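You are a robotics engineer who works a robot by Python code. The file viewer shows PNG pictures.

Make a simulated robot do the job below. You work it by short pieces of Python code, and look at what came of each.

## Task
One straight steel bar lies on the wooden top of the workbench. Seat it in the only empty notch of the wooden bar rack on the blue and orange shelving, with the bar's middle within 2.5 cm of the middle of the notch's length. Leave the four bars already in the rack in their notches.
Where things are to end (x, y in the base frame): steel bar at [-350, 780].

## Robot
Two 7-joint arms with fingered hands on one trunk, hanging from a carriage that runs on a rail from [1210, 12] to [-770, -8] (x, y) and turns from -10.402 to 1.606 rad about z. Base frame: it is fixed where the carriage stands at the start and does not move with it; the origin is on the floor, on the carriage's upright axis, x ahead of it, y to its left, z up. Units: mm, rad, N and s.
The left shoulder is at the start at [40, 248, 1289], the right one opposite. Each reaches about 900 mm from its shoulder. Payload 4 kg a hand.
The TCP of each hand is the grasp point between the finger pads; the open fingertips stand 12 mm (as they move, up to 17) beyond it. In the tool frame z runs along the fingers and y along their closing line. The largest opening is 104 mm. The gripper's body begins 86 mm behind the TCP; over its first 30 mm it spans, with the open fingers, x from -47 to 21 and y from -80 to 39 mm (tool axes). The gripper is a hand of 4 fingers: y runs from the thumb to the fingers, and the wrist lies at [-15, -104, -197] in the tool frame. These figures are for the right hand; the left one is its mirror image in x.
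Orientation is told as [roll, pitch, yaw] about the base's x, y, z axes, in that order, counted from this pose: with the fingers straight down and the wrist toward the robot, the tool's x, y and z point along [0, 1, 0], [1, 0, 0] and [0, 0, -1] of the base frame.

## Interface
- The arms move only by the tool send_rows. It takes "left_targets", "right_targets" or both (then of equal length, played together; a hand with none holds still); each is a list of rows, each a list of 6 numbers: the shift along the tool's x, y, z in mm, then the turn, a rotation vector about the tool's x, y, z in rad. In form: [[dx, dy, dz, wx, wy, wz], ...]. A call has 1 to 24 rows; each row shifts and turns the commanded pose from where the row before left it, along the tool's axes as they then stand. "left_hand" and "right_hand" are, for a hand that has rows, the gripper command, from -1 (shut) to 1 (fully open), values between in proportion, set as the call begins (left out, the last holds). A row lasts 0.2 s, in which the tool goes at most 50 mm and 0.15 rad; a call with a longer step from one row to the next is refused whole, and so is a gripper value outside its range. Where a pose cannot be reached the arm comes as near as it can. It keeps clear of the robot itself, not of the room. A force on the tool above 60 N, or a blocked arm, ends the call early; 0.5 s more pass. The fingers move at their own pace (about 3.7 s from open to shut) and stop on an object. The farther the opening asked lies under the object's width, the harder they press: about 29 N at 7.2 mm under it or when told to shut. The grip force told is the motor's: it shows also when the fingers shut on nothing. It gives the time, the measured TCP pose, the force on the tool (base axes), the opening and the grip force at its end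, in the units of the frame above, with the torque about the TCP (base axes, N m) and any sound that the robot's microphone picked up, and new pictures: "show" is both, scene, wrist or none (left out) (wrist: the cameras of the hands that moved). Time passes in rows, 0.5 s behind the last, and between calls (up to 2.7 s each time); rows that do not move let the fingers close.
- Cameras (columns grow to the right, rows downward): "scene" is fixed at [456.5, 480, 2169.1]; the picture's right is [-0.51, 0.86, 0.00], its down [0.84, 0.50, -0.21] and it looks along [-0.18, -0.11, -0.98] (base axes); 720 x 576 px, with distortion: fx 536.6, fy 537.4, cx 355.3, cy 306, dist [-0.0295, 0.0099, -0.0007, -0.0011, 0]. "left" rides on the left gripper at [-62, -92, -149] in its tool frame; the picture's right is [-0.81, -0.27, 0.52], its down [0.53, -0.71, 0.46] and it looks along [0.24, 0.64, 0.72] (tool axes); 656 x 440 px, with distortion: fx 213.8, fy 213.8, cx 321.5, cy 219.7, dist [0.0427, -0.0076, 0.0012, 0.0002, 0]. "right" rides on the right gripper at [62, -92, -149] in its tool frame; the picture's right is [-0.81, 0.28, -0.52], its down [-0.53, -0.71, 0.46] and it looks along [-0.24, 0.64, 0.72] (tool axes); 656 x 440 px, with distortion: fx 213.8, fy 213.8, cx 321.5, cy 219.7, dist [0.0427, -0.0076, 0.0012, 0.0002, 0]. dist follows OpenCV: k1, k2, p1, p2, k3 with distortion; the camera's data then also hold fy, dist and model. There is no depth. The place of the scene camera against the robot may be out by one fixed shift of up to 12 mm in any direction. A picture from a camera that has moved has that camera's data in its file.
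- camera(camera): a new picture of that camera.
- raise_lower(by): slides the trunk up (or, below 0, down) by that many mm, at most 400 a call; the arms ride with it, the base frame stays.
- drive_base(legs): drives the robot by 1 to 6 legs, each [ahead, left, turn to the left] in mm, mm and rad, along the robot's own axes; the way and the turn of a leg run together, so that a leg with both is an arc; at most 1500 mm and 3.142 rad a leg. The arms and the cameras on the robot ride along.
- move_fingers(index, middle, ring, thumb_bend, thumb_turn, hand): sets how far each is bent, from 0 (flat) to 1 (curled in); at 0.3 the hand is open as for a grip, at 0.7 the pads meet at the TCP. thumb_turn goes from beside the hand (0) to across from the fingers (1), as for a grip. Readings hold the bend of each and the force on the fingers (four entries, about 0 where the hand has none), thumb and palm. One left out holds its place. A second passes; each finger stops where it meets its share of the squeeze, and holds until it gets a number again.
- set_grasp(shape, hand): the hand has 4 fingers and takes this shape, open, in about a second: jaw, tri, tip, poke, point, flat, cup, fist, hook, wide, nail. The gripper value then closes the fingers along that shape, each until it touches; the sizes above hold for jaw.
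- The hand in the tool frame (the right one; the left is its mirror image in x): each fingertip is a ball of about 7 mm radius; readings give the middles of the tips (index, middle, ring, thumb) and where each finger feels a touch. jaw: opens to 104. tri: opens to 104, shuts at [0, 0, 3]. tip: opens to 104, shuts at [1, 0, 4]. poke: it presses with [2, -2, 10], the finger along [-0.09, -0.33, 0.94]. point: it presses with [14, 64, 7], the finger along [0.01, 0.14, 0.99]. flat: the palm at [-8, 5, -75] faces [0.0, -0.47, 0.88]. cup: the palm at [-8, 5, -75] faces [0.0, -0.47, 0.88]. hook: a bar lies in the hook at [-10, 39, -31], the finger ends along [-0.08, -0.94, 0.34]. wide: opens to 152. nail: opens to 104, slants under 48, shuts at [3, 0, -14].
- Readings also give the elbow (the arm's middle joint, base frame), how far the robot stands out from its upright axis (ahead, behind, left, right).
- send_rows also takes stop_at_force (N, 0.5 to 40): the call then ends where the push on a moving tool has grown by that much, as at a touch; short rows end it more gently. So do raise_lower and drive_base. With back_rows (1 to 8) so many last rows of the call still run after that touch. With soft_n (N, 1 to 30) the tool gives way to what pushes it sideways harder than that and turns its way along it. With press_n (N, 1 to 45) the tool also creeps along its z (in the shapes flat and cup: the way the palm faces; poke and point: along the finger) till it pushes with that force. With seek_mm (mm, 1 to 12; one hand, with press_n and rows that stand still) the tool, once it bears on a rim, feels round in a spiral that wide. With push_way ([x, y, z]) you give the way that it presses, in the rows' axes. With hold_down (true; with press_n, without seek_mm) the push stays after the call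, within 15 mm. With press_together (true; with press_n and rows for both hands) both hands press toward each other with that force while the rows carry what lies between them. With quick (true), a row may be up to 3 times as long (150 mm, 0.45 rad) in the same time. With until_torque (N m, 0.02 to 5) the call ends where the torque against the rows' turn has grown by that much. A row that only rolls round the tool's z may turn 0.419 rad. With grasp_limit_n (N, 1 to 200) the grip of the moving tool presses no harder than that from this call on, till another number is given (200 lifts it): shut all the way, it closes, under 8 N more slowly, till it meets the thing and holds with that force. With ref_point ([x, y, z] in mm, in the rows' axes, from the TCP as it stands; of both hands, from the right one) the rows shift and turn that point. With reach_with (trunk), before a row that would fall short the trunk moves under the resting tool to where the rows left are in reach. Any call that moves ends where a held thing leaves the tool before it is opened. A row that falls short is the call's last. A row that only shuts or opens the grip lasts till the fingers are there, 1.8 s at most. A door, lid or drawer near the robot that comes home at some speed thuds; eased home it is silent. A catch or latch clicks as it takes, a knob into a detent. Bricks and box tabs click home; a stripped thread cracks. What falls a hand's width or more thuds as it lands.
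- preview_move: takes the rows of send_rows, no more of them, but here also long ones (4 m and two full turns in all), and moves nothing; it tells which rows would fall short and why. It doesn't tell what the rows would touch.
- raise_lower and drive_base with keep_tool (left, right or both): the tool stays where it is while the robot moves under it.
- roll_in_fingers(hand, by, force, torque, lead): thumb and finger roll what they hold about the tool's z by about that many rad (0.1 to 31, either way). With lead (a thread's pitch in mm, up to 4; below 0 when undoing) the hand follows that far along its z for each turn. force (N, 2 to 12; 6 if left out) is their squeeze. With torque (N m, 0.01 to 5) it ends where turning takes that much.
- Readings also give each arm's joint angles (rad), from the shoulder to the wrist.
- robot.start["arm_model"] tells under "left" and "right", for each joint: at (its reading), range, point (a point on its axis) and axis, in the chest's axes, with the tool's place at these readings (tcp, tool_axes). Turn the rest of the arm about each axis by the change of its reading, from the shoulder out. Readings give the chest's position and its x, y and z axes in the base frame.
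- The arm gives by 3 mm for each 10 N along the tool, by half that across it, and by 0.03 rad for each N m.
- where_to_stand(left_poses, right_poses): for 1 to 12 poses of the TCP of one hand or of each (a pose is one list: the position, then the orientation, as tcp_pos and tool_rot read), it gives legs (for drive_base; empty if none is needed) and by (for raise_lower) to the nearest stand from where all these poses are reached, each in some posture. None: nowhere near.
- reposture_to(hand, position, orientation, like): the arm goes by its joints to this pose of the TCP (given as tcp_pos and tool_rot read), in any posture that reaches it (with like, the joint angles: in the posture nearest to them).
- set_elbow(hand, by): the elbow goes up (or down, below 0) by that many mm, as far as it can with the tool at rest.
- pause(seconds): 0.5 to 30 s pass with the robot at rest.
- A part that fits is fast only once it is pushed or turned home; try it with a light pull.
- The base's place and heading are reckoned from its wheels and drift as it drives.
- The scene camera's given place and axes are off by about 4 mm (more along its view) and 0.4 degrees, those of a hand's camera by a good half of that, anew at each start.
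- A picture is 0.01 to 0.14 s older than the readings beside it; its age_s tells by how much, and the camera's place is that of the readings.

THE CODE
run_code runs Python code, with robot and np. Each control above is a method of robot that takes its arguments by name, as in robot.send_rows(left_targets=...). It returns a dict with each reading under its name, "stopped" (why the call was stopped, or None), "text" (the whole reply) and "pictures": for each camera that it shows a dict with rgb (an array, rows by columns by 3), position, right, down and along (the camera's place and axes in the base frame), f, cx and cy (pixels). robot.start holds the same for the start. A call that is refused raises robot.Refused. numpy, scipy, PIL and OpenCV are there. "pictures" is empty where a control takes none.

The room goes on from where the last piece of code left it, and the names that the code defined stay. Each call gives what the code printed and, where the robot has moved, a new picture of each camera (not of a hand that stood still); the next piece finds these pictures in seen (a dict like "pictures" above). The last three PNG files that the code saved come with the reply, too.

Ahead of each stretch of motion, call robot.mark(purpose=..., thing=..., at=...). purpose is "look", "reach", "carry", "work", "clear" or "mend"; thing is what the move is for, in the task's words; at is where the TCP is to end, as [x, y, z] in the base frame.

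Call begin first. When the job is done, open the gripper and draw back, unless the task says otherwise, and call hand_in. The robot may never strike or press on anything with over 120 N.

Request:
begin()

```text
The code runs in /workdir/runs/start0.
time_s: 0.0
left_tcp_pos: [374.4, 439.4, 1159.8]
left_tool_rot: [0.0, -0.002, -0.001]
left_ft_force: [0.0, 0.6, -0.5]
left_ft_torque: [0.01, 0.01, -0.03]
left_grip_width: 103.5
left_grip_force: 0.0
left_shape: jaw
left_bend: [0.3, 0.3, 0.3, 0.3, 0.97]
left_finger forces: [0.0, 0.0, 0.0, 0.0, 0.1, 0.0]
left_fingertips: [[-6.2, 58.3, 2.5], [11.7, 58.6, 4.4], [27.4, 59.8, 0.1], [0.2, -59.3, 2.0]]
left_joint angles: [-0.339, 1.002, 0.871, 2.354, 1.225, -1.653, 0.307]
left_elbow: [6.8, 531.9, 1134.7]
right_tcp_pos: [642.9, 45.7, 1219.6]
right_tool_rot: [-0.001, 0.0, 0.002]
right_ft_force: [-1.2, 0.0, -0.8]
right_ft_torque: [0.03, 0.0, 0.05]
right_grip_width: 103.7
right_grip_force: 0.2
right_shape: jaw
right_bend: [0.3, 0.3, 0.3, 0.3, 0.97]
right_finger forces: [0.0, 0.0, 0.0, 0.0, 0.0, 0.0]
right_fingertips: [[6.2, 58.3, 3.1], [-11.4, 59.5, 3.7], [-27.9, 58.7, 0.3], [-0.4, -59.0, 3.0]]
right_joint angles: [1.77, 0.15, -1.494, 1.241, -1.991, 1.436, -2.039]
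right_elbow: [359.2, -267.8, 1356.8]
trunk travel left (down, up): [-411.0, 352.0]
robot x, y, heading: [3.2, 0.6, 0.006]
stands out: [720.0, 94.0, 609.0, 336.0]
chest position: [-0.1, -0.3, 1288.8]
chest axes: [[1.0, 0.0, 0.0], [0.0, 1.0, 0.0], [0.0, 0.0, 1.0]]
at 0 s; pictures: scene, right, left
```

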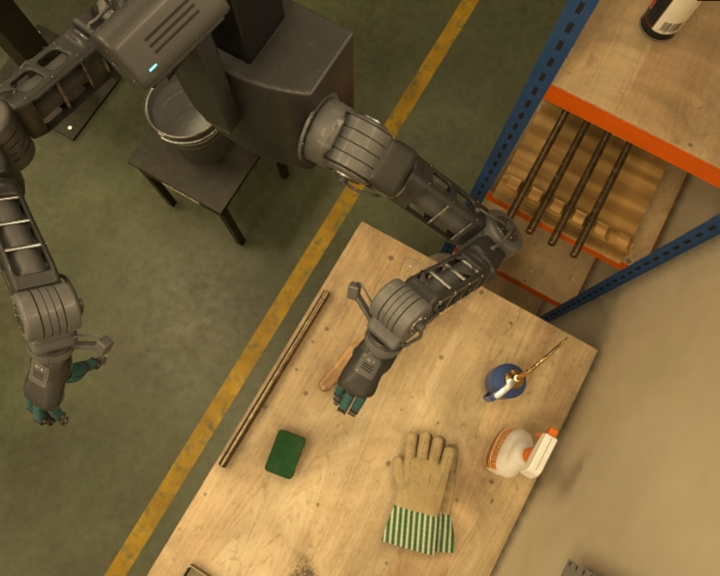

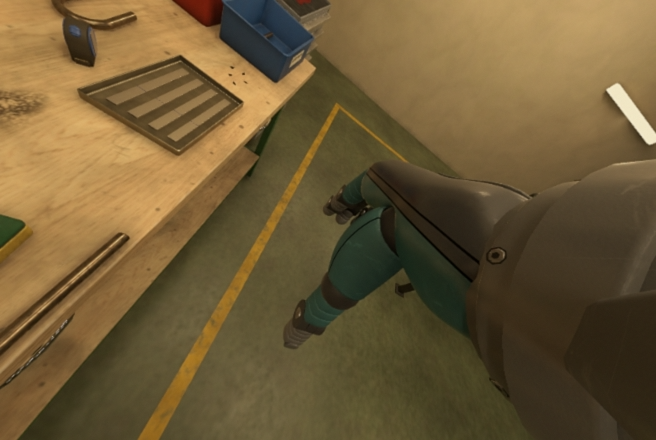

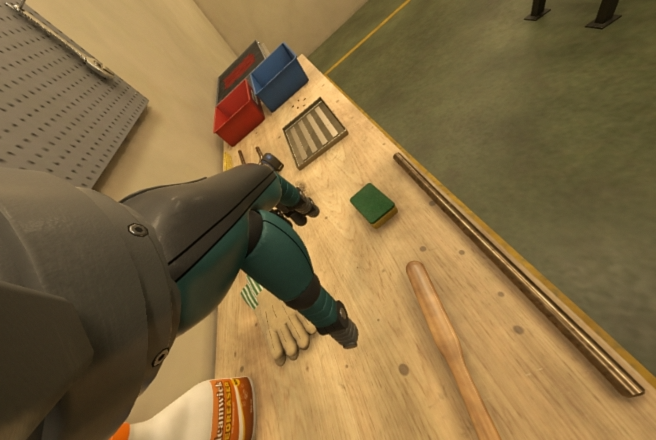

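```python
import numpy as np, cv2, json
from PIL import Image
s=robot.start
print(s.keys())
for k,p in s['pictures'].items():
    print(k,{a:(b if a!='rgb' else b.shape) for a,b in p.items()})
print(json.dumps(s['arm_model'],default=str))
def crop(p,box,sc,name):
    im=Image.fromarray(p['rgb'] if isinstance(p,dict) else p).crop(box)
    im=im.resize((int(im.width*sc),int(im.height*sc)),Image.BICUBIC); im.save(name)
S0=s['pictures']
crop(S0['scene'],(460,60,720,340),4,'a.png')
crop(S0['scene'],(190,240,430,500),4,'b.png')
```

```text
dict_keys(['stopped', 'text', 'time_s', 'left_tcp_pos', 'left_tool_rot', 'left_ft_force', 'left_ft_torque', 'left_grip_width', 'left_grip_force', 'left_shape', 'left_bend', 'left_finger forces', 'left_fingertips', 'left_joint angles', 'left_elbow', 'right_tcp_pos', 'right_tool_rot', 'right_ft_force', 'right_ft_torque', 'right_grip_width', 'right_grip_force', 'right_shape', 'right_bend', 'right_finger forces', 'right_fingertips', 'right_joint angles', 'right_elbow', 'trunk travel left (down, up)', 'robot x, y, heading', 'stands out', 'chest position', 'chest axes', 'pictures', 'arm_model'])
scene {'position': array([ 456.5,  480. , 2169.1]), 'right': array([-0.5098,  0.8603,  0.    ]), 'down': array([ 0.8407,  0.4982, -0.2121]), 'along': array([-0.1824, -0.1081, -0.9773]), 'f': 536.6, 'cx': 355.3, 'cy': 306.0, 'fy': 537.4, 'dist': array([-0.0295,  0.0099, -0.0007, -0.0011,  0.    ]), 'model': 'radial', 'age_s': 0.059, 'rgb': (576, 720, 3)}
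right {'position': array([ 551.5,  106.7, 1369.9]), 'right': array([ 0.274 , -0.8104,  0.5178]), 'down': array([-0.7132, -0.5324, -0.4558]), 'along': array([ 0.6451, -0.2444, -0.7239]), 'f': 213.8, 'cx': 321.5, 'cy': 219.7, 'fy': 213.8, 'dist': array([ 0.0427, -0.0076,  0.0012,  0.0002,  0.    ]), 'model': 'radial', 'age_s': 0.021, 'rgb': (440, 656, 3)}
left {'position': array([ 282.5,  380.2, 1308.5]), 'right': array([-0.276 , -0.8094, -0.5184]), 'down': array([-0.7127,  0.5343, -0.4547]), 'along': array([ 0.6449,  0.2439, -0.7242]), 'f': 213.8, 'cx': 321.5, 'cy': 219.7, 'fy': 213.8, 'dist': array([ 0.0427, -0.0076,  0.0012,  0.0002,  0.    ]), 'model': 'radial', 'age_s': 0.034, 'rgb': (440, 656, 3)}
{"left": {"at": [-0.33929, 1.00182, 0.87074, 2.35393, 1.2247, -1.65265, 0.30753], "range": [[-1.15192, 2.96706], [-0.40143, 2.56563], [-2.56563, 2.56563], [0.03491, 2.51327], [-2.86234, 2.86234], [-2.00713, 2.00713], [-3.00197, 3.00197]], "point": [[40.0, 176.5, 0.0], [40.0, 248.3, 0.0], [22.5, 330.3, -49.4], [7.1, 534.3, -152.7], [100.8, 527.6, -83.6], [270.2, 455.3, 68.7], [303.4, 455.3, 24.8]], "axis": [[0.0, -1.0, 0.0], [0.943, 0.0, -0.3329], [0.1793, -0.8425, 0.508], [0.5406, -0.3471, -0.7664], [-0.709, 0.3024, -0.6371], [-0.2427, -0.9528, -0.1823], [-0.602, 0.0006, 0.7985]], "slides": [false, false, false, false, false, false, false], "tcp": [374.7, 440.2, -128.6], "tool_axes": [[0.0009, 1.0, 0.0], [1.0, -0.0009, 0.0002], [0.0002, 0.0, -1.0]]}, "right": {"at": [1.77064, 0.14975, -1.49418, 1.24058, -1.9916, 1.43676, -2.03924], "range": [[-1.15192, 2.96706], [-0.40143, 2.56563], [-2.56563, 2.56563], [0.03491, 2.51327], [-2.86234, 2.86234], [-2.00713, 2.00713], [-3.00197, 3.00197]], "point": [[40.0, -176.5, 0.0], [40.0, -248.3, 0.0], [134.3, -262.8, 19.1], [358.5, -266.3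, 66.9], [434.6, -181.0, 89.9], [539.2, 30.3, 128.7], [572.3, 30.4, 84.8]], "axis": [[0.0, -1.0, 0.0], [0.1985, 0.0, -0.9801], [0.9691, -0.1491, 0.1963], [-0.2091, -0.0758, 0.975], [0.4377, 0.8843, 0.1626], [-0.7128, 0.4515, -0.5368], [0.6016, 0.0001, -0.7988]], "slides": [false, false, false, false, false, false, false], "tcp": [643.6, 45.4, -68.5], "tool_axes": [[-0.0001, 1.0, 0.0001], [1.0, 0.0001, -0.0002], [-0.0002, 0.0001, -1.0]]}}
at 0 s; pictures: a.png, b.png
```

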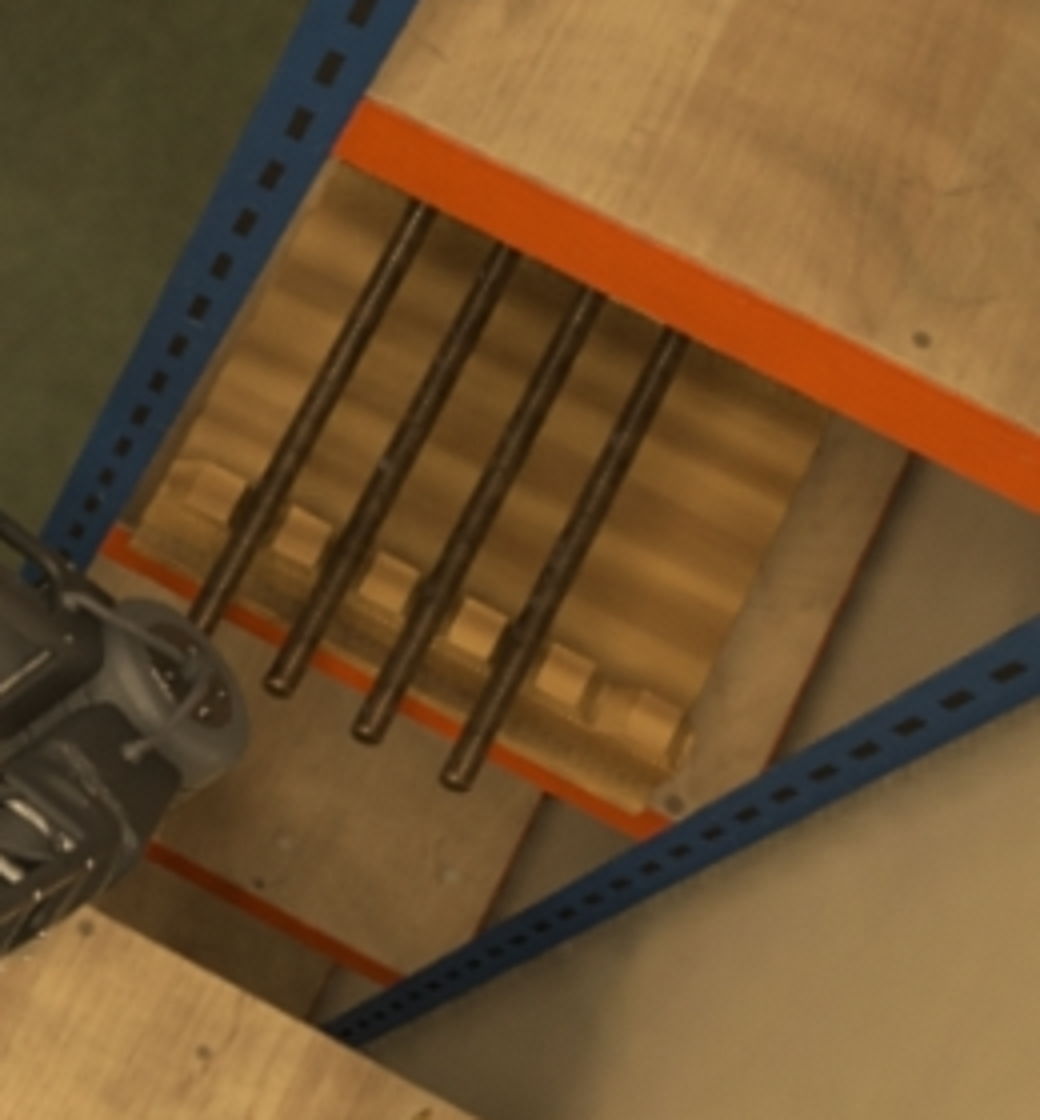

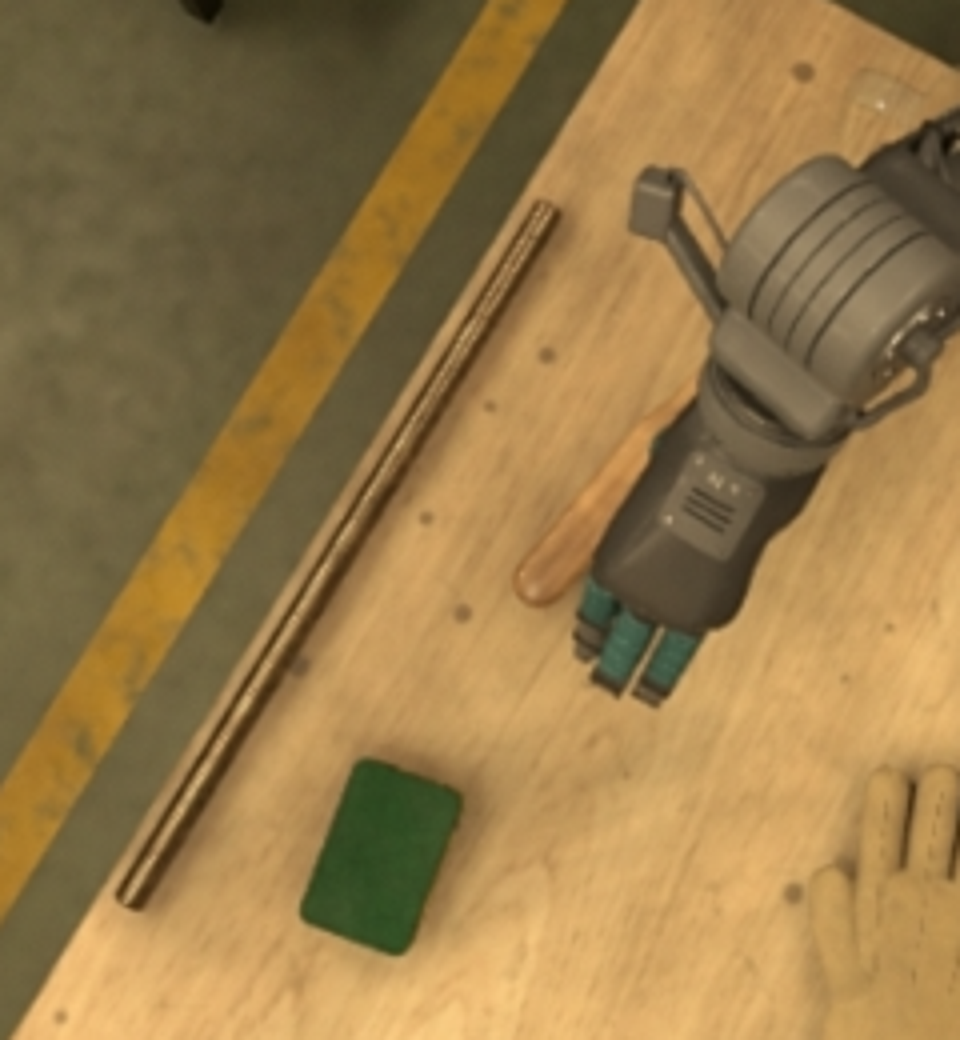

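```python
from scipy.spatial.transform import Rotation as Rot
from scipy.optimize import least_squares
np.set_printoptions(precision=3,suppress=True,linewidth=160)
def Kof(p): return np.array([[p['f'],0,p['cx']],[0,p.get('fy',p['f']),p['cy']],[0,0,1.]])
def Rc(p): return np.array([p['right'],p['down'],p['along']],float)
def ray(p,uv):
    n=cv2.undistortPointsIter(np.array([[uv]],float),Kof(p),np.array(p['dist'],float),None,None,(3,100,1e-9))[0,0]
    d=Rc(p).T@np.array([n[0],n[1],1]); return np.array(p['position'],float),d/np.linalg.norm(d)
def proj(p,X):
    X=np.atleast_2d(np.array(X,float)); Y=(X-np.array(p['position']))@Rc(p).T
    return cv2.projectPoints(Y,np.zeros(3),np.zeros(3),Kof(p),np.array(p['dist'],float))[0][:,0]
def onpl(p,uv,val,ax=2):
    o,d=ray(p,uv); return o+d*(val-o[ax])/d[ax]
def tri(obs):
    A=np.zeros((3,3));b=np.zeros(3);rs=[ray(p,uv) for p,uv in obs]
    for o,d in rs:
        M=np.eye(3)-np.outer(d,d);A+=M;b+=M@o
    X=np.linalg.solve(A,b)
    return X,[round(float(np.linalg.norm(np.cross(X-o,d))),1) for o,d in rs]
crop(S0['left'],(330,120,470,260),6,'a.png')
crop(S0['left'],(536,320,656,440),6,'b.png')
crop(S0['right'],(0,190,180,400),5,'c.png')
print(tri([(S0['scene'],(222.3,465.5)),(S0['left'],(397,156)),(S0['right'],(124,237))]))
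print(tri([(S0['scene'],(326,291)),(S0['left'],(637,390))]))
```

```text
(array([688.212, 273.317, 899.425]), [7.8, 2.8, 5.5])
(array([203.316, 239.706, 787.753]), [0.0, 0.0])
at 0 s; pictures: a.png, b.png, c.png
```

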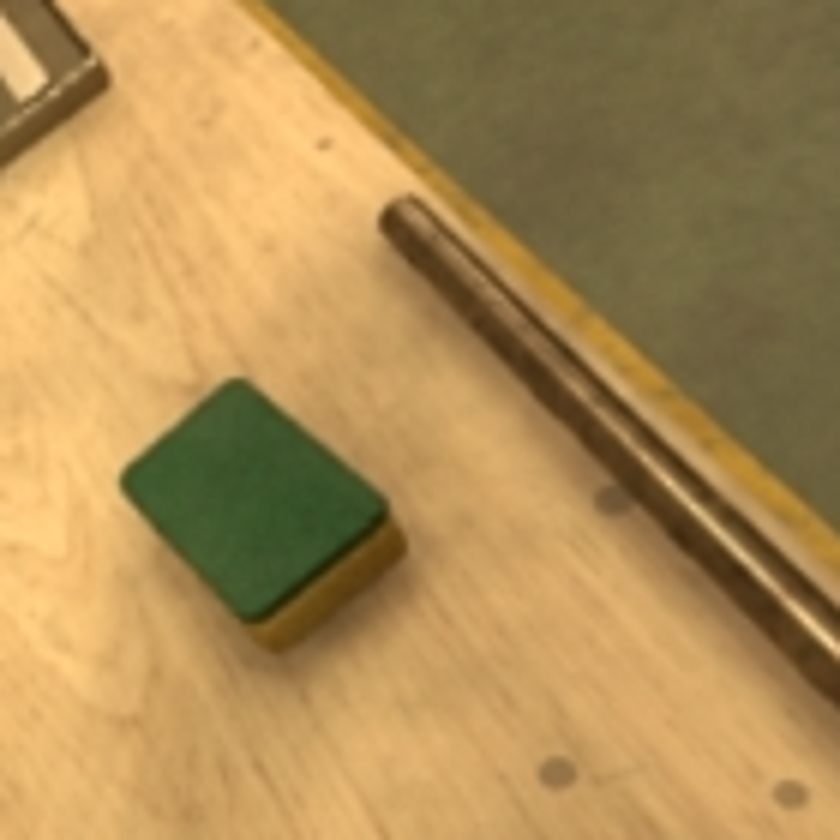

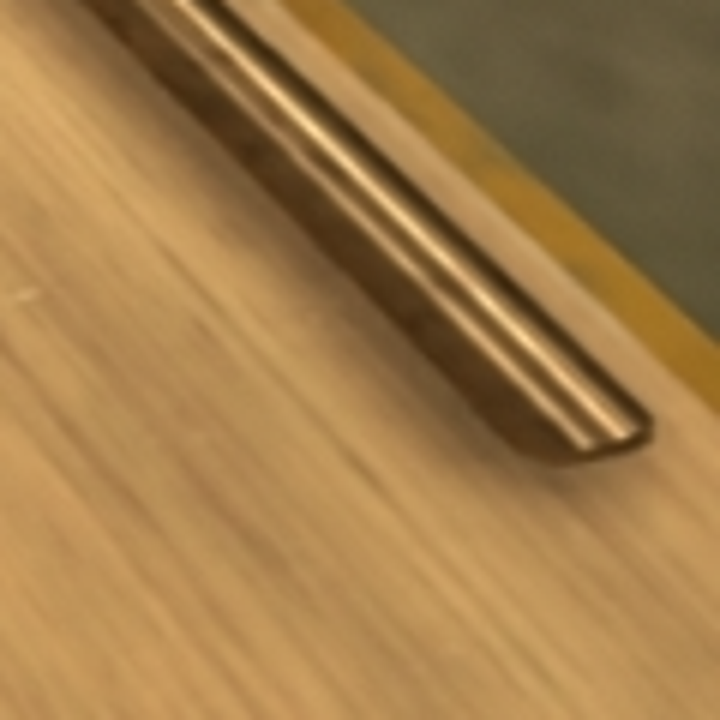

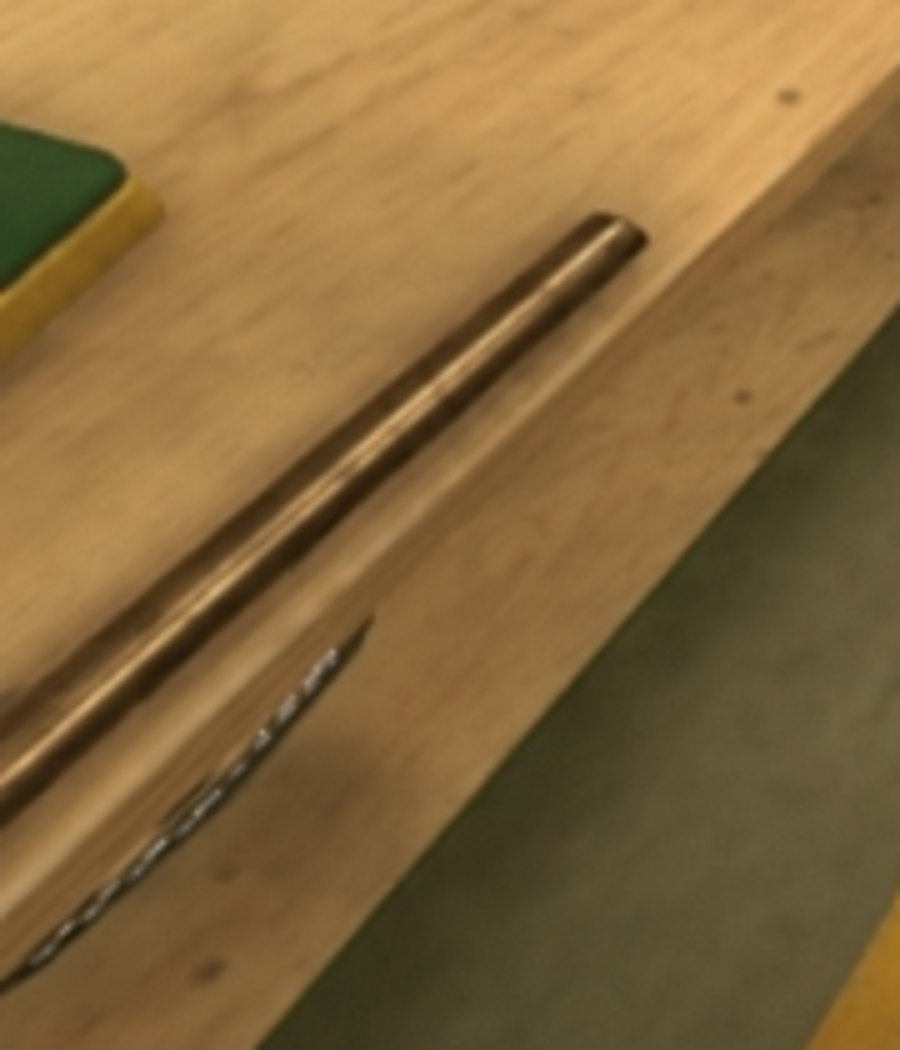

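```python
def c2(box,sc,u,v): return (box[0]+u/sc-0.5,box[1]+v/sc-0.5)
L,R_,Sc=S0['left'],S0['right'],S0['scene']
la=lambda u,v:c2((330,120),6,u,v); lb=lambda u,v:c2((536,320),6,u,v); rc=lambda u,v:c2((0,190),5,u,v)
sb=lambda u,v:c2((190,240),4,u,v); sa=lambda u,v:c2((460,60),4,u,v)
print('knot',tri([(L,la(324,144)),(R_,rc(788,97))]))
print('far',tri([(L,la(396,212)),(R_,rc(620,230))]))
print('sponge',tri([(L,la(238,378)),(R_,rc(122,160))]))
for z in (885,895,905):
    print(z,'far',onpl(L,la(396,212),z),onpl(R_,rc(620,230),z),onpl(Sc,sb(129,902),z))
    print(z,'near',onpl(L,lb(595,438),z),onpl(Sc,sb(546,205),z))
    for lk,sk in [(la(324,144),sb(60,1016)),(la(558,773),sb(462,612)),(la(790,794),sb(426,518)),((518,329),sb(546,355))]:
        print('   knots',onpl(L,lk,z-8),onpl(Sc,sk,z-8))
print('rack')
for z in (600,700,800,850,900,950,1000):
    print(z,[onpl(Sc,sa(*uv),z).round() for uv in [(278,685),(367,733),(455,780),(610,700),(105,540),(660,825)]])
for z in (1200,1300,1400,1500):
    print(z,[onpl(Sc,sa(*uv),z).round() for uv in [(365,97),(1038,440),(335,155),(1038,512)]])
```

```text
knot (array([757.696, 277.128, 894.981]), [0.5, 0.5])
far (array([684.267, 277.137, 905.739]), [0.8, 0.8])
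sponge (array([638.598, 365.96 , 925.961]), [0.3, 0.3])
885 far [705.793 272.308 885.   ] [689.613 284.064 885.   ] [696.899 264.132 885.   ]
885 near [216.878 269.287 885.   ] [220.616 256.3   885.   ]
   knots [777.767 272.361 877.   ] [771.728 263.588 877.   ]
   knots [459.659 353.349 877.   ] [457.646 341.388 877.   ]
   knots [421.825 304.58  877.   ] [421.175 293.365 877.   ]
   knots [297.846 315.677 877.   ] [299.586 303.833 877.   ]
895 far [695.798 274.856 895.   ] [686.765 280.406 895.   ] [695.027 265.813 895.   ]
895 near [218.428 271.906 895.   ] [222.453 258.042 895.   ]
   knots [766.289 274.86  887.   ] [769.288 265.263 887.   ]
   knots [455.553 353.971 887.   ] [457.637 342.461 887.   ]
   knots [418.596 306.333 887.   ] [421.448 294.809 887.   ]
   knots [297.49  317.173 887.   ] [300.8   305.197 887.   ]
905 far [685.803 277.403 905.   ] [683.917 276.749 905.   ] [693.154 267.494 905.   ]
905 near [219.977 274.525 905.   ] [224.29  259.784 905.   ]
   knots [754.812 277.359 897.   ] [766.848 266.938 897.   ]
   knots [451.448 354.594 897.   ] [457.629 343.533 897.   ]
   knots [415.367 308.085 897.   ] [421.721 296.254 897.   ]
   knots [297.135 318.668 897.   ] [302.015 306.56  897.   ]
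rack
600 [array([-316.,  648.,  600.]), array([-316.,  725.,  600.]), array([-317.,  801.,  600.]), array([-438.,  877.,  600.]), array([-353.,  477.,  600.]), array([-366.,  953.,  600.])]
700 [array([-266.,  638.,  700.]), array([-267.,  710.,  700.]), array([-268.,  780.,  700.]), array([-381.,  852.,  700.]), array([-302.,  477.,  700.]), array([-313.,  923.,  700.])]
800 [array([-217.,  627.,  800.]), array([-218.,  694.,  800.]), array([-218.,  760.,  800.]), array([-324.,  827.,  800.]), array([-250.,  477.,  800.]), array([-261.,  893.,  800.])]
850 [array([-193.,  621.,  850.]), array([-193.,  686.,  850.]), array([-194.,  750.,  850.]), array([-295.,  814.,  850.]), array([-224.,  477.,  850.]), array([-235.,  878.,  850.])]
900 [array([-168.,  616.,  900.]), array([-168.,  678.,  900.]), array([-169.,  739.,  900.]), array([-267.,  801.,  900.]), array([-199.,  477.,  900.]), array([-208.,  862.,  900.])]
950 [array([-143.,  611.,  950.]), array([-144.,  671.,  950.]), array([-144.,  729.,  950.]), array([-238.,  789.,  950.]), array([-173.,  478.,  950.]), array([-182.,  847.,  950.])]
1000 [array([-119.,  605., 1000.]), array([-119.,  663., 1000.]), array([-120.,  719., 1000.]), array([-210.,  776., 1000.]), array([-147.,  478., 1000.]), array([-156.,  832., 1000.])]
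1200 [array([-329.,  481., 1200.]), array([-331.,  854., 1200.]), array([-291.,  482., 1200.]), array([-295.,  868., 1200.])]
1300 [array([-248.,  481., 1300.]), array([-249.,  815., 1300.]), array([-214.,  482., 1300.]), array([-217.,  828., 1300.])]
1400 [array([-167.,  480., 1400.]), array([-168.,  777., 1400.]), array([-136.,  482., 1400.]), array([-140.,  788., 1400.])]
1500 [array([ -86.,  480., 1500.]), array([ -87.,  738., 1500.]), array([ -59.,  481., 1500.]), array([ -62.,  748., 1500.])]
at 0 s; pictures: none, as the robot has not moved
```

```python
R0=np.array([[0,1,0],[1,0,0],[0,0,-1.]]).T
def Rtool(rpy): return Rot.from_euler('xyz',rpy).as_matrix()@R0
def rpy_of(R): return Rot.from_matrix(R@R0.T).as_euler('xyz')
def Ryt(yaw,tilt=0): return Rtool([0,-tilt,yaw])
AM=s['arm_model']
def fk(q,side='left'):
    m=AM[side];R=np.eye(3);t=np.zeros(3);P=[];A=[]
    for i in range(7):
        p=np.array(m['point'][i]);a=np.array(m['axis'][i]);a=a/np.linalg.norm(a)
        P.append(R@p+t);A.append(R@a)
        Ri=cv2.Rodrigues(a*(q[i]-m['at'][i]))[0]
        t=t+R@(p-Ri@p);R=R@Ri
    return R@np.array(m['tcp'])+t,R@np.array(m['tool_axes']).T,np.array(P),np.array(A)
def rows_from(poses,p0,Ra):
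    rows=[]
    for p,Rb in poses:
        rows.append([*(Ra.T@(np.array(p)-p0)),*Rot.from_matrix(Ra.T@Rb).as_rotvec()]);p0=np.array(p,float);Ra=Rb
    return [[float(x) for x in r] for r in rows]
p0=np.array(s['left_tcp_pos']);Ra=Rtool(s['left_tool_rot'])
pg=np.array([456,276,912.])
poses=[(p0+(pg+[0,0,70]-p0)*t,Ryt(np.pi/2*t)) for t in np.linspace(0,1,13)[1:]]+[(pg,Ryt(np.pi/2))]
r=robot.preview_move(left_targets=rows_from(poses,p0,Ra));print(r)
print(robot.where_to_stand(left_poses=[[456,276,912,0,0,1.571],[456,276,1050,0,0,1.571]]))
print(robot.where_to_stand(left_poses=[[-450,390,1080,0,-0.3,1.571],[-450,600,1080,0,-0.3,1.571],[-350,780,1020,0,-0.3,1.571]]))
print('edge',onpl(R_,rc(860,110),896),onpl(R_,rc(300,660),896),onpl(L,lb(500,225),896),onpl(Sc,(361,222),896))
# bar width
for a,b in [(lb(510,445),lb(600,352+15)),]:
    print(onpl(L,a,905),onpl(L,b,905))
print(onpl(R_,rc(400,375),905),onpl(R_,rc(440,438),905))
```

```text
{'stopped': None, 'text': 'every row is in reach\nleft fingertips at the last pose, as now bent (base frame): [[462.0, 335.0, 910.0], [445.0, 336.0, 909.0], [428.0, 337.0, 913.0], [456.0, 218.0, 911.0]]', 'every row is in reach': '', 'left fingertips at the last pose, as now bent (base frame)': [[462.0, 335.0, 910.0], [445.0, 336.0, 909.0], [428.0, 337.0, 913.0], [456.0, 218.0, 911.0]], 'pictures': {}}
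{'stopped': None, 'text': 'legs: []\nby: 0.0', 'legs': [], 'by': 0.0, 'pictures': {}}
{'stopped': None, 'text': 'legs: [[-67.6, -0.7, 0.0]]\nby: 0.0', 'legs': [[-67.6, -0.7, 0.0]], 'by': 0.0, 'pictures': {}}
edge [767.012 255.742 896.   ] [552.253 249.296 896.   ] [246.006 258.279 896.   ] [ 25.953 241.545 896.   ]
[221.84  284.903 905.   ] [227.392 266.122 905.   ]
[620.487 285.688 905.   ] [609.684 265.018 905.   ]
at 0 s; pictures: scene
```

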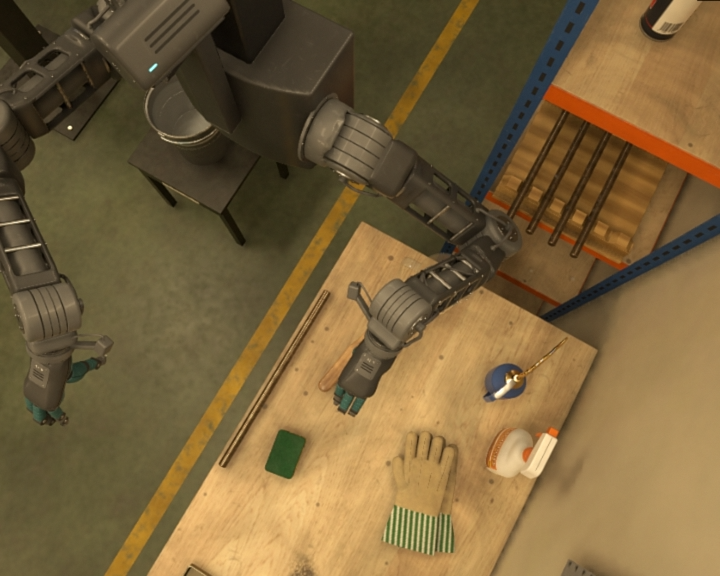

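```python
RNG=np.array(AM['left']['range'])
def Rz(a): return Rot.from_euler('z',a).as_matrix()
def jac(q,side='left'):
    p,R,P,A=fk(q,side)
    return p,R,P,np.vstack([np.cross(A,p-P).T/300,A.T])
def ik(q,p,R,side='left',it=40,cent=0.0):
    q=np.array(q,float)
    for k in range(it):
        pc,Rc_,P,J=jac(q,side)
        e=np.r_[(p-pc)/300,cv2.Rodrigues(R@Rc_.T)[0].ravel()]
        if np.linalg.norm(e)<1e-4: break
        W=np.ones(7)
        for _ in range(3):
            Jw=J*W; dq=W*(Jw.T@np.linalg.solve(Jw@Jw.T+1e-4*np.eye(6),e))
            bad=((q+dq<RNG[:,0]+.02)|(q+dq>RNG[:,1]-.02))&(W>0)
            if not bad.any(): break
            W[bad]=0
        q=q+dq*min(1,0.3/max(1e-9,abs(dq).max()))
    return q,np.linalg.norm(e)
def family(q,p,R,side='left',step=0.12,n=25):
    out=[q]
    for sg in (1,-1):
        qq=q.copy();prev=None;lst=[]
        for k in range(n):
            J=jac(qq,side)[3];v=np.linalg.svd(J)[2][-1]
            if prev is None: v=v*sg*np.sign(v[np.argmax(abs(v))])
            elif v@prev<0: v=-v
            prev=v; qn=qq+v*step
            if ((qn<RNG[:,0]+.02)|(qn>RNG[:,1]-.02)).any(): break
            qq,e=ik(qn,p,R,side)
            if e>1e-3: break
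            lst.append(qq)
        out=out+lst if sg==1 else lst[::-1]+out
    return out
ch=np.array(s['chest position']);q=np.array(s['left_joint angles'])
for p,R in poses:
    q,e=ik(q,p-ch,R);print(q,round(e,4),(fk(q)[2][3]+ch).round())
qg=q
print()
for qq in family(q,poses[-1][0]-ch,poses[-1][1],step=0.25): print(qq,(fk(qq)[2][3]+ch).round())
```

```text
[-0.36   1.025  0.797  2.408  1.109 -1.635  0.498] 0.0 [   7.  537. 1141.]
[-0.368  1.073  0.704  2.446  0.999 -1.632  0.704] 0.0 [  12.  543. 1152.]
[-0.354  1.152  0.584  2.468  0.907 -1.639  0.932] 0.0 [  24.  551. 1171.]
[-0.305  1.275  0.424  2.472  0.853 -1.643  1.19 ] 0.0 [  42.  562. 1202.]
[-0.17   1.562  0.151  2.458  0.905 -1.548  1.55 ] 0.0 [  70.  572. 1286.]
[-0.419  1.938  0.271  2.427  1.022 -1.386  1.93 ] 0.0 [ 117.  548. 1390.]
[-0.607  2.086  0.402  2.38   1.083 -1.4    2.152] 0.0 [ 160.  524. 1413.]
[-0.744  2.206  0.495  2.319  1.158 -1.424  2.333] 0.0 [ 198.  500. 1421.]
[-0.855  2.307  0.567  2.247  1.239 -1.451  2.483] 0.0 [ 231.  477. 1420.]
[-0.95   2.394  0.626  2.166  1.324 -1.475  2.611] 0.0001 [ 258.  455. 1414.]
[-1.034  2.47   0.674  2.077  1.408 -1.496  2.72 ] 0.0001 [ 281.  435. 1404.]
[-1.111  2.537  0.714  1.981  1.491 -1.514  2.816] 0.0 [ 300.  416. 1392.]
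[-1.111  2.537  0.564  2.008  1.417 -1.311  2.86 ] 0.1258 [ 299.  419. 1388.]

[-1.111  2.537  0.564  2.008  1.417 -1.311  2.86 ] [ 299.  419. 1388.]
at 0 s; pictures: none, as the robot has not moved
```

```python
rng=np.random.default_rng(0)
def allsol(p,R,side='left',n=60):
    out=[]
    for k in range(n):
        q0=np.array([rng.uniform(-.8,2),rng.uniform(0,1.5),rng.uniform(-1.8,1.5),rng.uniform(.6,2.3),rng.uniform(-1,2.7),rng.uniform(-1.9,-.3),rng.uniform(-1,2.8)])
        q,e=ik(q0,p,R,side,it=50)
        if e<1e-3 and q[5]<0 and q[1]<1.57: out.append(q)
    return out
for x0,dz in [(0,0),(0,150),(-120,0),(-120,150)]:
    c=ch+[x0,0,dz];print(x0,dz)
    sol=allsol(pg-c,Ryt(np.pi/2))
    sol.sort(key=lambda q:q[2])
    for qq in sol[::max(1,len(sol)//10)]: print('  ',qq,(fk(qq)[2][3]+c).round())
```

```text
0 0
   [ 1.65   0.71  -2.168  1.892  1.225 -1.645  2.822] [ 303.  440. 1292.]
   [ 1.285  0.816 -1.729  1.892  0.989 -1.881  2.702] [ 273.  463. 1215.]
   [ 1.232  0.82  -1.667  1.892  0.956 -1.909  2.682] [ 269.  464. 1205.]
0 150
   [ 1.232  0.599 -2.054  1.558  0.978 -1.521  2.808] [ 302.  408. 1331.]
   [ 0.779  0.663 -1.428  1.558  0.579 -1.764  2.563] [ 236.  424. 1246.]
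   [ 0.409  0.53  -0.901  1.558  0.165 -1.877  2.267] [ 174.  391. 1178.]
   [ 0.34   0.477 -0.792  1.558  0.059 -1.885  2.189] [ 160.  377. 1165.]
   [ 0.311  0.449 -0.743  1.558  0.009 -1.887  2.151] [ 153.  370. 1159.]
   [ 0.309  0.448 -0.74   1.558  0.007 -1.887  2.149] [ 153.  370. 1159.]
   [ 0.27   0.406 -0.672  1.558 -0.066 -1.885  2.096] [ 144.  358. 1151.]
   [ 0.261  0.395 -0.656  1.558 -0.084 -1.884  2.082] [ 142.  356. 1149.]
   [ 0.254  0.387 -0.644  1.558 -0.097 -1.883  2.073] [ 141.  353. 1147.]
   [ 0.243  0.373 -0.624  1.558 -0.119 -1.882  2.056] [ 138.  350. 1145.]
   [ 0.214  0.332 -0.567  1.558 -0.184 -1.875  2.009] [ 131.  338. 1139.]
   [ 0.181  0.279 -0.499  1.558 -0.263 -1.862  1.95 ] [ 123.  323. 1133.]
   [ 0.166  0.252 -0.466  1.558 -0.303 -1.854  1.921] [ 119.  315. 1130.]
   [ 0.149  0.218 -0.426  1.558 -0.35  -1.843  1.887] [ 115.  306. 1127.]
   [ 0.1    0.087 -0.287  1.558 -0.522 -1.788  1.765] [ 101.  267. 1119.]
   [ 0.072 -0.033 -0.17   1.558 -0.664 -1.724  1.669] [  93.  232. 1118.]
   [ 0.068 -0.058 -0.146  1.558 -0.693 -1.709  1.65 ] [  92.  225. 1118.]
   [ 0.065 -0.083 -0.123  1.558 -0.72  -1.694  1.633] [  91.  217. 1118.]
   [ 0.057 -0.234  0.019  1.558 -0.881 -1.593  1.534] [  88.  173. 1125.]
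-120 0
   [ 1.644  0.482 -2.193  1.403  1.346 -1.524  2.547] [ 219.  376. 1293.]
   [ 1.386  0.582 -1.789  1.403  1.054 -1.735  2.465] [ 201.  401. 1229.]
   [ 1.364  0.585 -1.755  1.403  1.03  -1.75   2.456] [ 200.  402. 1224.]
   [ 1.243  0.595 -1.577  1.403  0.9   -1.827  2.401] [ 190.  404. 1197.]
   [ 1.208  0.594 -1.524  1.403  0.861 -1.848  2.383] [ 188.  404. 1188.]
   [ 1.175  0.592 -1.475  1.403  0.824 -1.867  2.365] [ 185.  404. 1181.]
   [ 1.172  0.592 -1.471  1.403  0.821 -1.868  2.364] [ 185.  404. 1180.]
   [ 1.1    0.583 -1.364  1.403  0.737 -1.908  2.322] [ 179.  401. 1164.]
   [ 1.096  0.582 -1.357  1.403  0.732 -1.91   2.319] [ 178.  401. 1163.]
   [ 0.498 -0.185 -0.001  1.403 -0.848 -1.854  1.392] [  99.  188. 1023.]
-120 150
   [ 1.193  0.371 -1.944  1.013  1.044 -1.438  2.477] [ 206.  339. 1313.]
   [ 1.134  0.389 -1.824  1.012  0.946 -1.483  2.448] [ 199.  344. 1300.]
   [ 1.015  0.404 -1.586  1.012  0.753 -1.56   2.38 ] [ 183.  347. 1274.]
   [ 0.853  0.382 -1.262  1.012  0.482 -1.641  2.265] [ 161.  342. 1240.]
   [ 0.711  0.316 -0.958  1.012  0.208 -1.688  2.135] [ 140.  325. 1211.]
   [ 0.685  0.297 -0.896  1.012  0.15  -1.693  2.107] [ 135.  320. 1205.]
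   [ 0.604  0.22  -0.687  1.012 -0.056 -1.698  2.004] [ 122.  300. 1188.]
   [ 0.594  0.207 -0.657  1.012 -0.086 -1.697  1.99 ] [ 120.  296. 1186.]
   [ 0.577  0.184 -0.605  1.012 -0.14  -1.694  1.963] [ 117.  290. 1183.]
   [ 0.504  0.037 -0.314  1.012 -0.444 -1.65   1.817] [ 102.  251. 1169.]
   [ 0.501  0.027 -0.295  1.012 -0.463 -1.646  1.808] [ 101.  248. 1168.]
   [ 0.498  0.016 -0.276  1.012 -0.484 -1.641  1.799] [ 101.  245. 1168.]
   [ 0.491 -0.011 -0.228  1.012 -0.534 -1.628  1.776] [  99.  238. 1167.]
   [ 0.485 -0.038 -0.18   1.012 -0.584 -1.615  1.754] [  98.  230. 1166.]
   [ 0.475 -0.151  0.015  1.012 -0.786 -1.548  1.673] [  94.  200. 1168.]
   [ 0.478 -0.191  0.084  1.012 -0.856 -1.521  1.647] [  94.  189. 1170.]
at 0 s; pictures: none, as the robot has not moved
```

```python
def ss(t): t=np.clip(t,0,1); return t*t*(3-2*t)
for dz in (100,140):
    q=np.array(s['left_joint angles'])
    for d in np.linspace(0,dz,8): q,e=ik(q,p0-ch-[0,0,d],Ra)
    c=ch+[0,0,dz];print(dz,q,(fk(q)[2][3]+c).round())
    ph=pg+[0,0,60]
    for t in np.linspace(0,1,15)[1:]:
        a=1-(1-t)**1.7
        q,e=ik(q,p0+(ph-p0)*a-c,Ryt(np.pi/2*t));print('  ',q,round(e,4),(fk(q)[2][3]+c).round())
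```

```text
100 [-0.497  0.804  0.749  2.376  1.005 -1.456  0.194] [ -40.  496. 1193.]
   [-0.487  0.818  0.614  2.407  0.838 -1.431  0.384] 0.0 [ -36.  497. 1192.]
   [-0.451  0.838  0.461  2.42   0.674 -1.435  0.577] 0.0 [ -25.  498. 1191.]
   [-0.382  0.854  0.291  2.415  0.52  -1.469  0.761] 0.0 [ -10.  498. 1186.]
   [-0.287  0.848  0.117  2.393  0.381 -1.529  0.921] 0.0001 [   9.  494. 1177.]
   [-0.188  0.81  -0.04   2.357  0.255 -1.604  1.048] 0.0001 [  28.  482. 1162.]
   [-0.104  0.748 -0.164  2.309  0.14  -1.681  1.147] 0.0001 [  45.  465. 1146.]
   [-0.037  0.677 -0.258  2.253  0.038 -1.752  1.233] 0.0001 [  60.  445. 1130.]
   [ 0.016  0.605 -0.326  2.191 -0.05  -1.816  1.313] 0.0 [  73.  424. 1117.]
   [ 0.06   0.536 -0.373  2.126 -0.125 -1.874  1.39 ] 0.0 [  85.  404. 1106.]
   [ 0.097  0.47  -0.404  2.059 -0.187 -1.927  1.465] 0.0 [  96.  384. 1098.]
   [ 0.129  0.409 -0.421  1.993 -0.239 -1.976  1.539] 0.0 [ 106.  366. 1092.]
   [ 0.08   0.148 -0.272  1.93  -0.52  -1.943  1.408] 0.0 [  95.  288. 1070.]
   [ 0.109  0.103 -0.265  1.871 -0.564 -1.983  1.484] 0.0 [ 105.  273. 1070.]
   [ 0.119 -0.022 -0.187  1.822 -0.699 -1.977  1.485] 0.0001 [ 108.  235. 1070.]
140 [-0.543  0.746  0.684  2.354  0.926 -1.363  0.153] [ -56.  483. 1224.]
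   [-0.517  0.747  0.543  2.375  0.746 -1.349  0.341] 0.0 [ -50.  480. 1218.]
   [-0.467  0.743  0.392  2.379  0.569 -1.364  0.519] 0.0 [ -39.  476. 1210.]
   [-0.398  0.725  0.239  2.365  0.402 -1.405  0.679] 0.0001 [ -25.  469. 1198.]
   [-0.321  0.687  0.098  2.336  0.249 -1.462  0.813] 0.0001 [ -10.  456. 1183.]
   [-0.248  0.632 -0.022  2.294  0.111 -1.524  0.924] 0.0001 [   5.  439. 1167.]
   [-0.184  0.568 -0.117  2.242 -0.012 -1.584  1.022] 0.0001 [  19.  419. 1152.]
   [-0.13   0.5   -0.19   2.182 -0.12  -1.64   1.111] 0.0001 [  32.  399. 1140.]
   [-0.083  0.434 -0.244  2.118 -0.212 -1.691  1.196] 0.0 [  45.  378. 1130.]
   [-0.042  0.369 -0.281  2.05  -0.291 -1.74   1.279] 0.0 [  57.  357. 1122.]
   [-0.004  0.308 -0.305  1.981 -0.357 -1.785  1.36 ] 0.0 [  68.  337. 1117.]
   [ 0.031  0.25  -0.316  1.913 -0.413 -1.829  1.439] 0.0 [  79.  319. 1113.]
   [ 0.063  0.197 -0.316  1.848 -0.459 -1.871  1.517] 0.0 [  89.  302. 1111.]
   [ 0.093  0.148 -0.306  1.789 -0.497 -1.914  1.592] 0.0 [  99.  287. 1111.]
   [ 0.121  0.106 -0.287  1.738 -0.528 -1.957  1.663] 0.0 [ 108.  274. 1111.]
at 0 s; pictures: none, as the robot has not moved
```

```python
st=s; LOG=[]; PICS={}
def cur(): return np.array(st['left_tcp_pos'],float),Rtool(st['left_tool_rot'])
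def show(r):
    global st
    st=r;LOG.append(r)
    for k in ['stopped','time_s','left_tcp_pos','left_tool_rot','left_ft_force','left_ft_torque','left_grip_width','left_grip_force','left_finger forces','left_fingertips','left_joint angles','left_elbow','robot x, y, heading','stands out','chest position']:
        print(k,r.get(k))
def go(poses,**kw):
    p,R=cur(); r=robot.send_rows(left_targets=rows_from(poses,p,R),**kw); show(r); return r
ph=pg+[0,0,60]
ts=np.linspace(0,1,14)[1:]
app=[(p0+(ph-p0)*(1-(1-t)**1.5),Ryt(np.pi/2*t)) for t in ts]
robot.mark(purpose='reach',thing='steel bar',at=[456,276,912])
r=go(app[:6],left_hand=0.0)
```

```text
stopped None
time_s 1.9
left_tcp_pos [424.3, 341.8, 1048.0]
left_tool_rot [0.0, 0.001, 0.724]
left_ft_force [-1.3, 0.3, 0.3]
left_ft_torque [0.02, 0.0, 0.02]
left_grip_width 51.0
left_grip_force 0.0
left_finger forces [0.0, 0.0, 0.0, 0.1, 0.0, 0.0]
left_fingertips [[-6.2, 32.8, 3.0], [11.6, 33.8, 4.3], [27.3, 34.1, -0.1], [-1.2, -34.0, 3.2]]
left_joint angles [0.335, 1.183, -0.407, 2.403, 0.621, -1.815, 1.501]
left_elbow [112.6, 545.9, 1173.6]
robot x, y, heading [3.2, 0.6, 0.006]
stands out [720.0, 94.0, 624.0, 336.0]
chest position [-0.1, -0.2, 1288.7]
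at 2 s; pictures: scene, left
```

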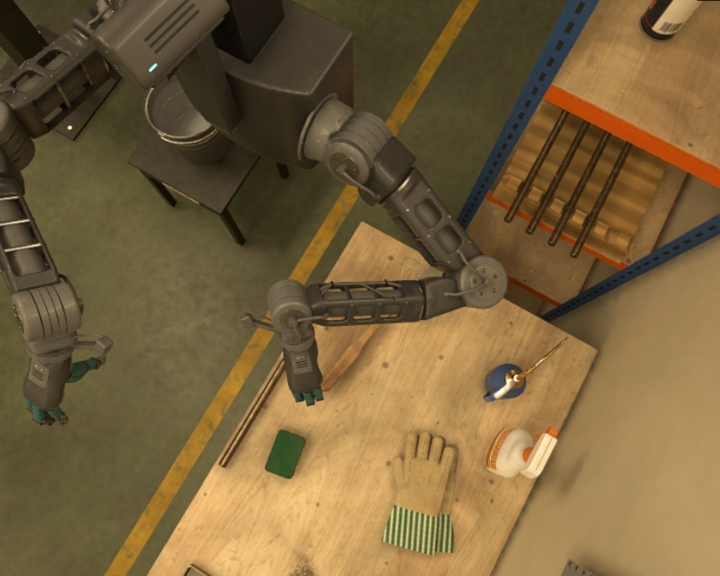

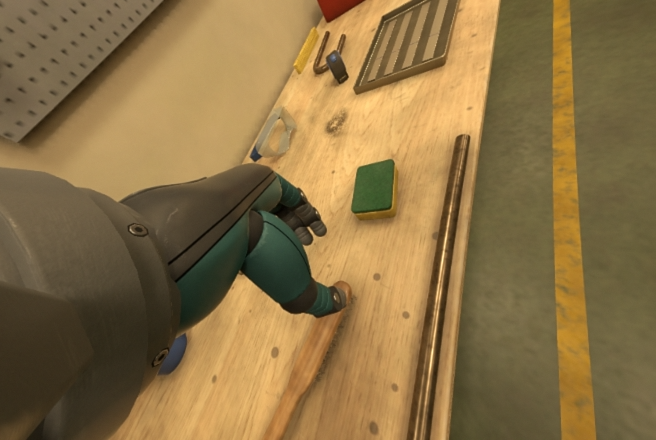

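```python
PICS['1']=dict(seen)
def avgcam(name,n=6):
    ps=[robot.camera(camera=name)['pictures'][name] for _ in range(n)]
    p=dict(ps[-1]);p['rgb']=np.mean([x['rgb'].astype(float) for x in ps],0).round().astype(np.uint8);return p
S1=avgcam('scene');L1=avgcam('left',3)
crop(S1,(440,150,660,330),5,'a.png')
crop(L1,(400,100,520,220),7,'b.png')
crop(S1,(500,0,720,200),5,'c.png')
def swivel(q):
    P=fk(q)[2];S,E,W=P[1],P[3],P[5];n=(W-S)/np.linalg.norm(W-S)
    d=np.array([0,0,-1.]);d=d-n*(d@n);d/=np.linalg.norm(d);o=np.cross(n,d)
    return np.degrees(np.arctan2((E-S)@o,(E-S)@d))
print(swivel(s['left_joint angles']),swivel(st['left_joint angles']))
print(tri([(L,la(396,212)),(R_,rc(620,230)),(L1,(462.5,138))]))
print(tri([(L,(518,329)),(L1,(374,428))]),tri([(L,la(790,794)),(L1,(406,315))]),tri([(L,la(558,773)),(L1,(377,277))]))
```

```text
51.70841653560993 70.5089036732686
(array([684.203, 277.591, 905.336]), [0.9, 0.9, 0.9])
(array([296.492, 318.789, 900.845]), [0.7, 0.7]) (array([414.039, 308.137, 899.251]), [0.7, 0.7]) (array([449.912, 354.478, 899.274]), [0.6, 0.6])
at 2 s; pictures: a.png, b.png, c.png
```

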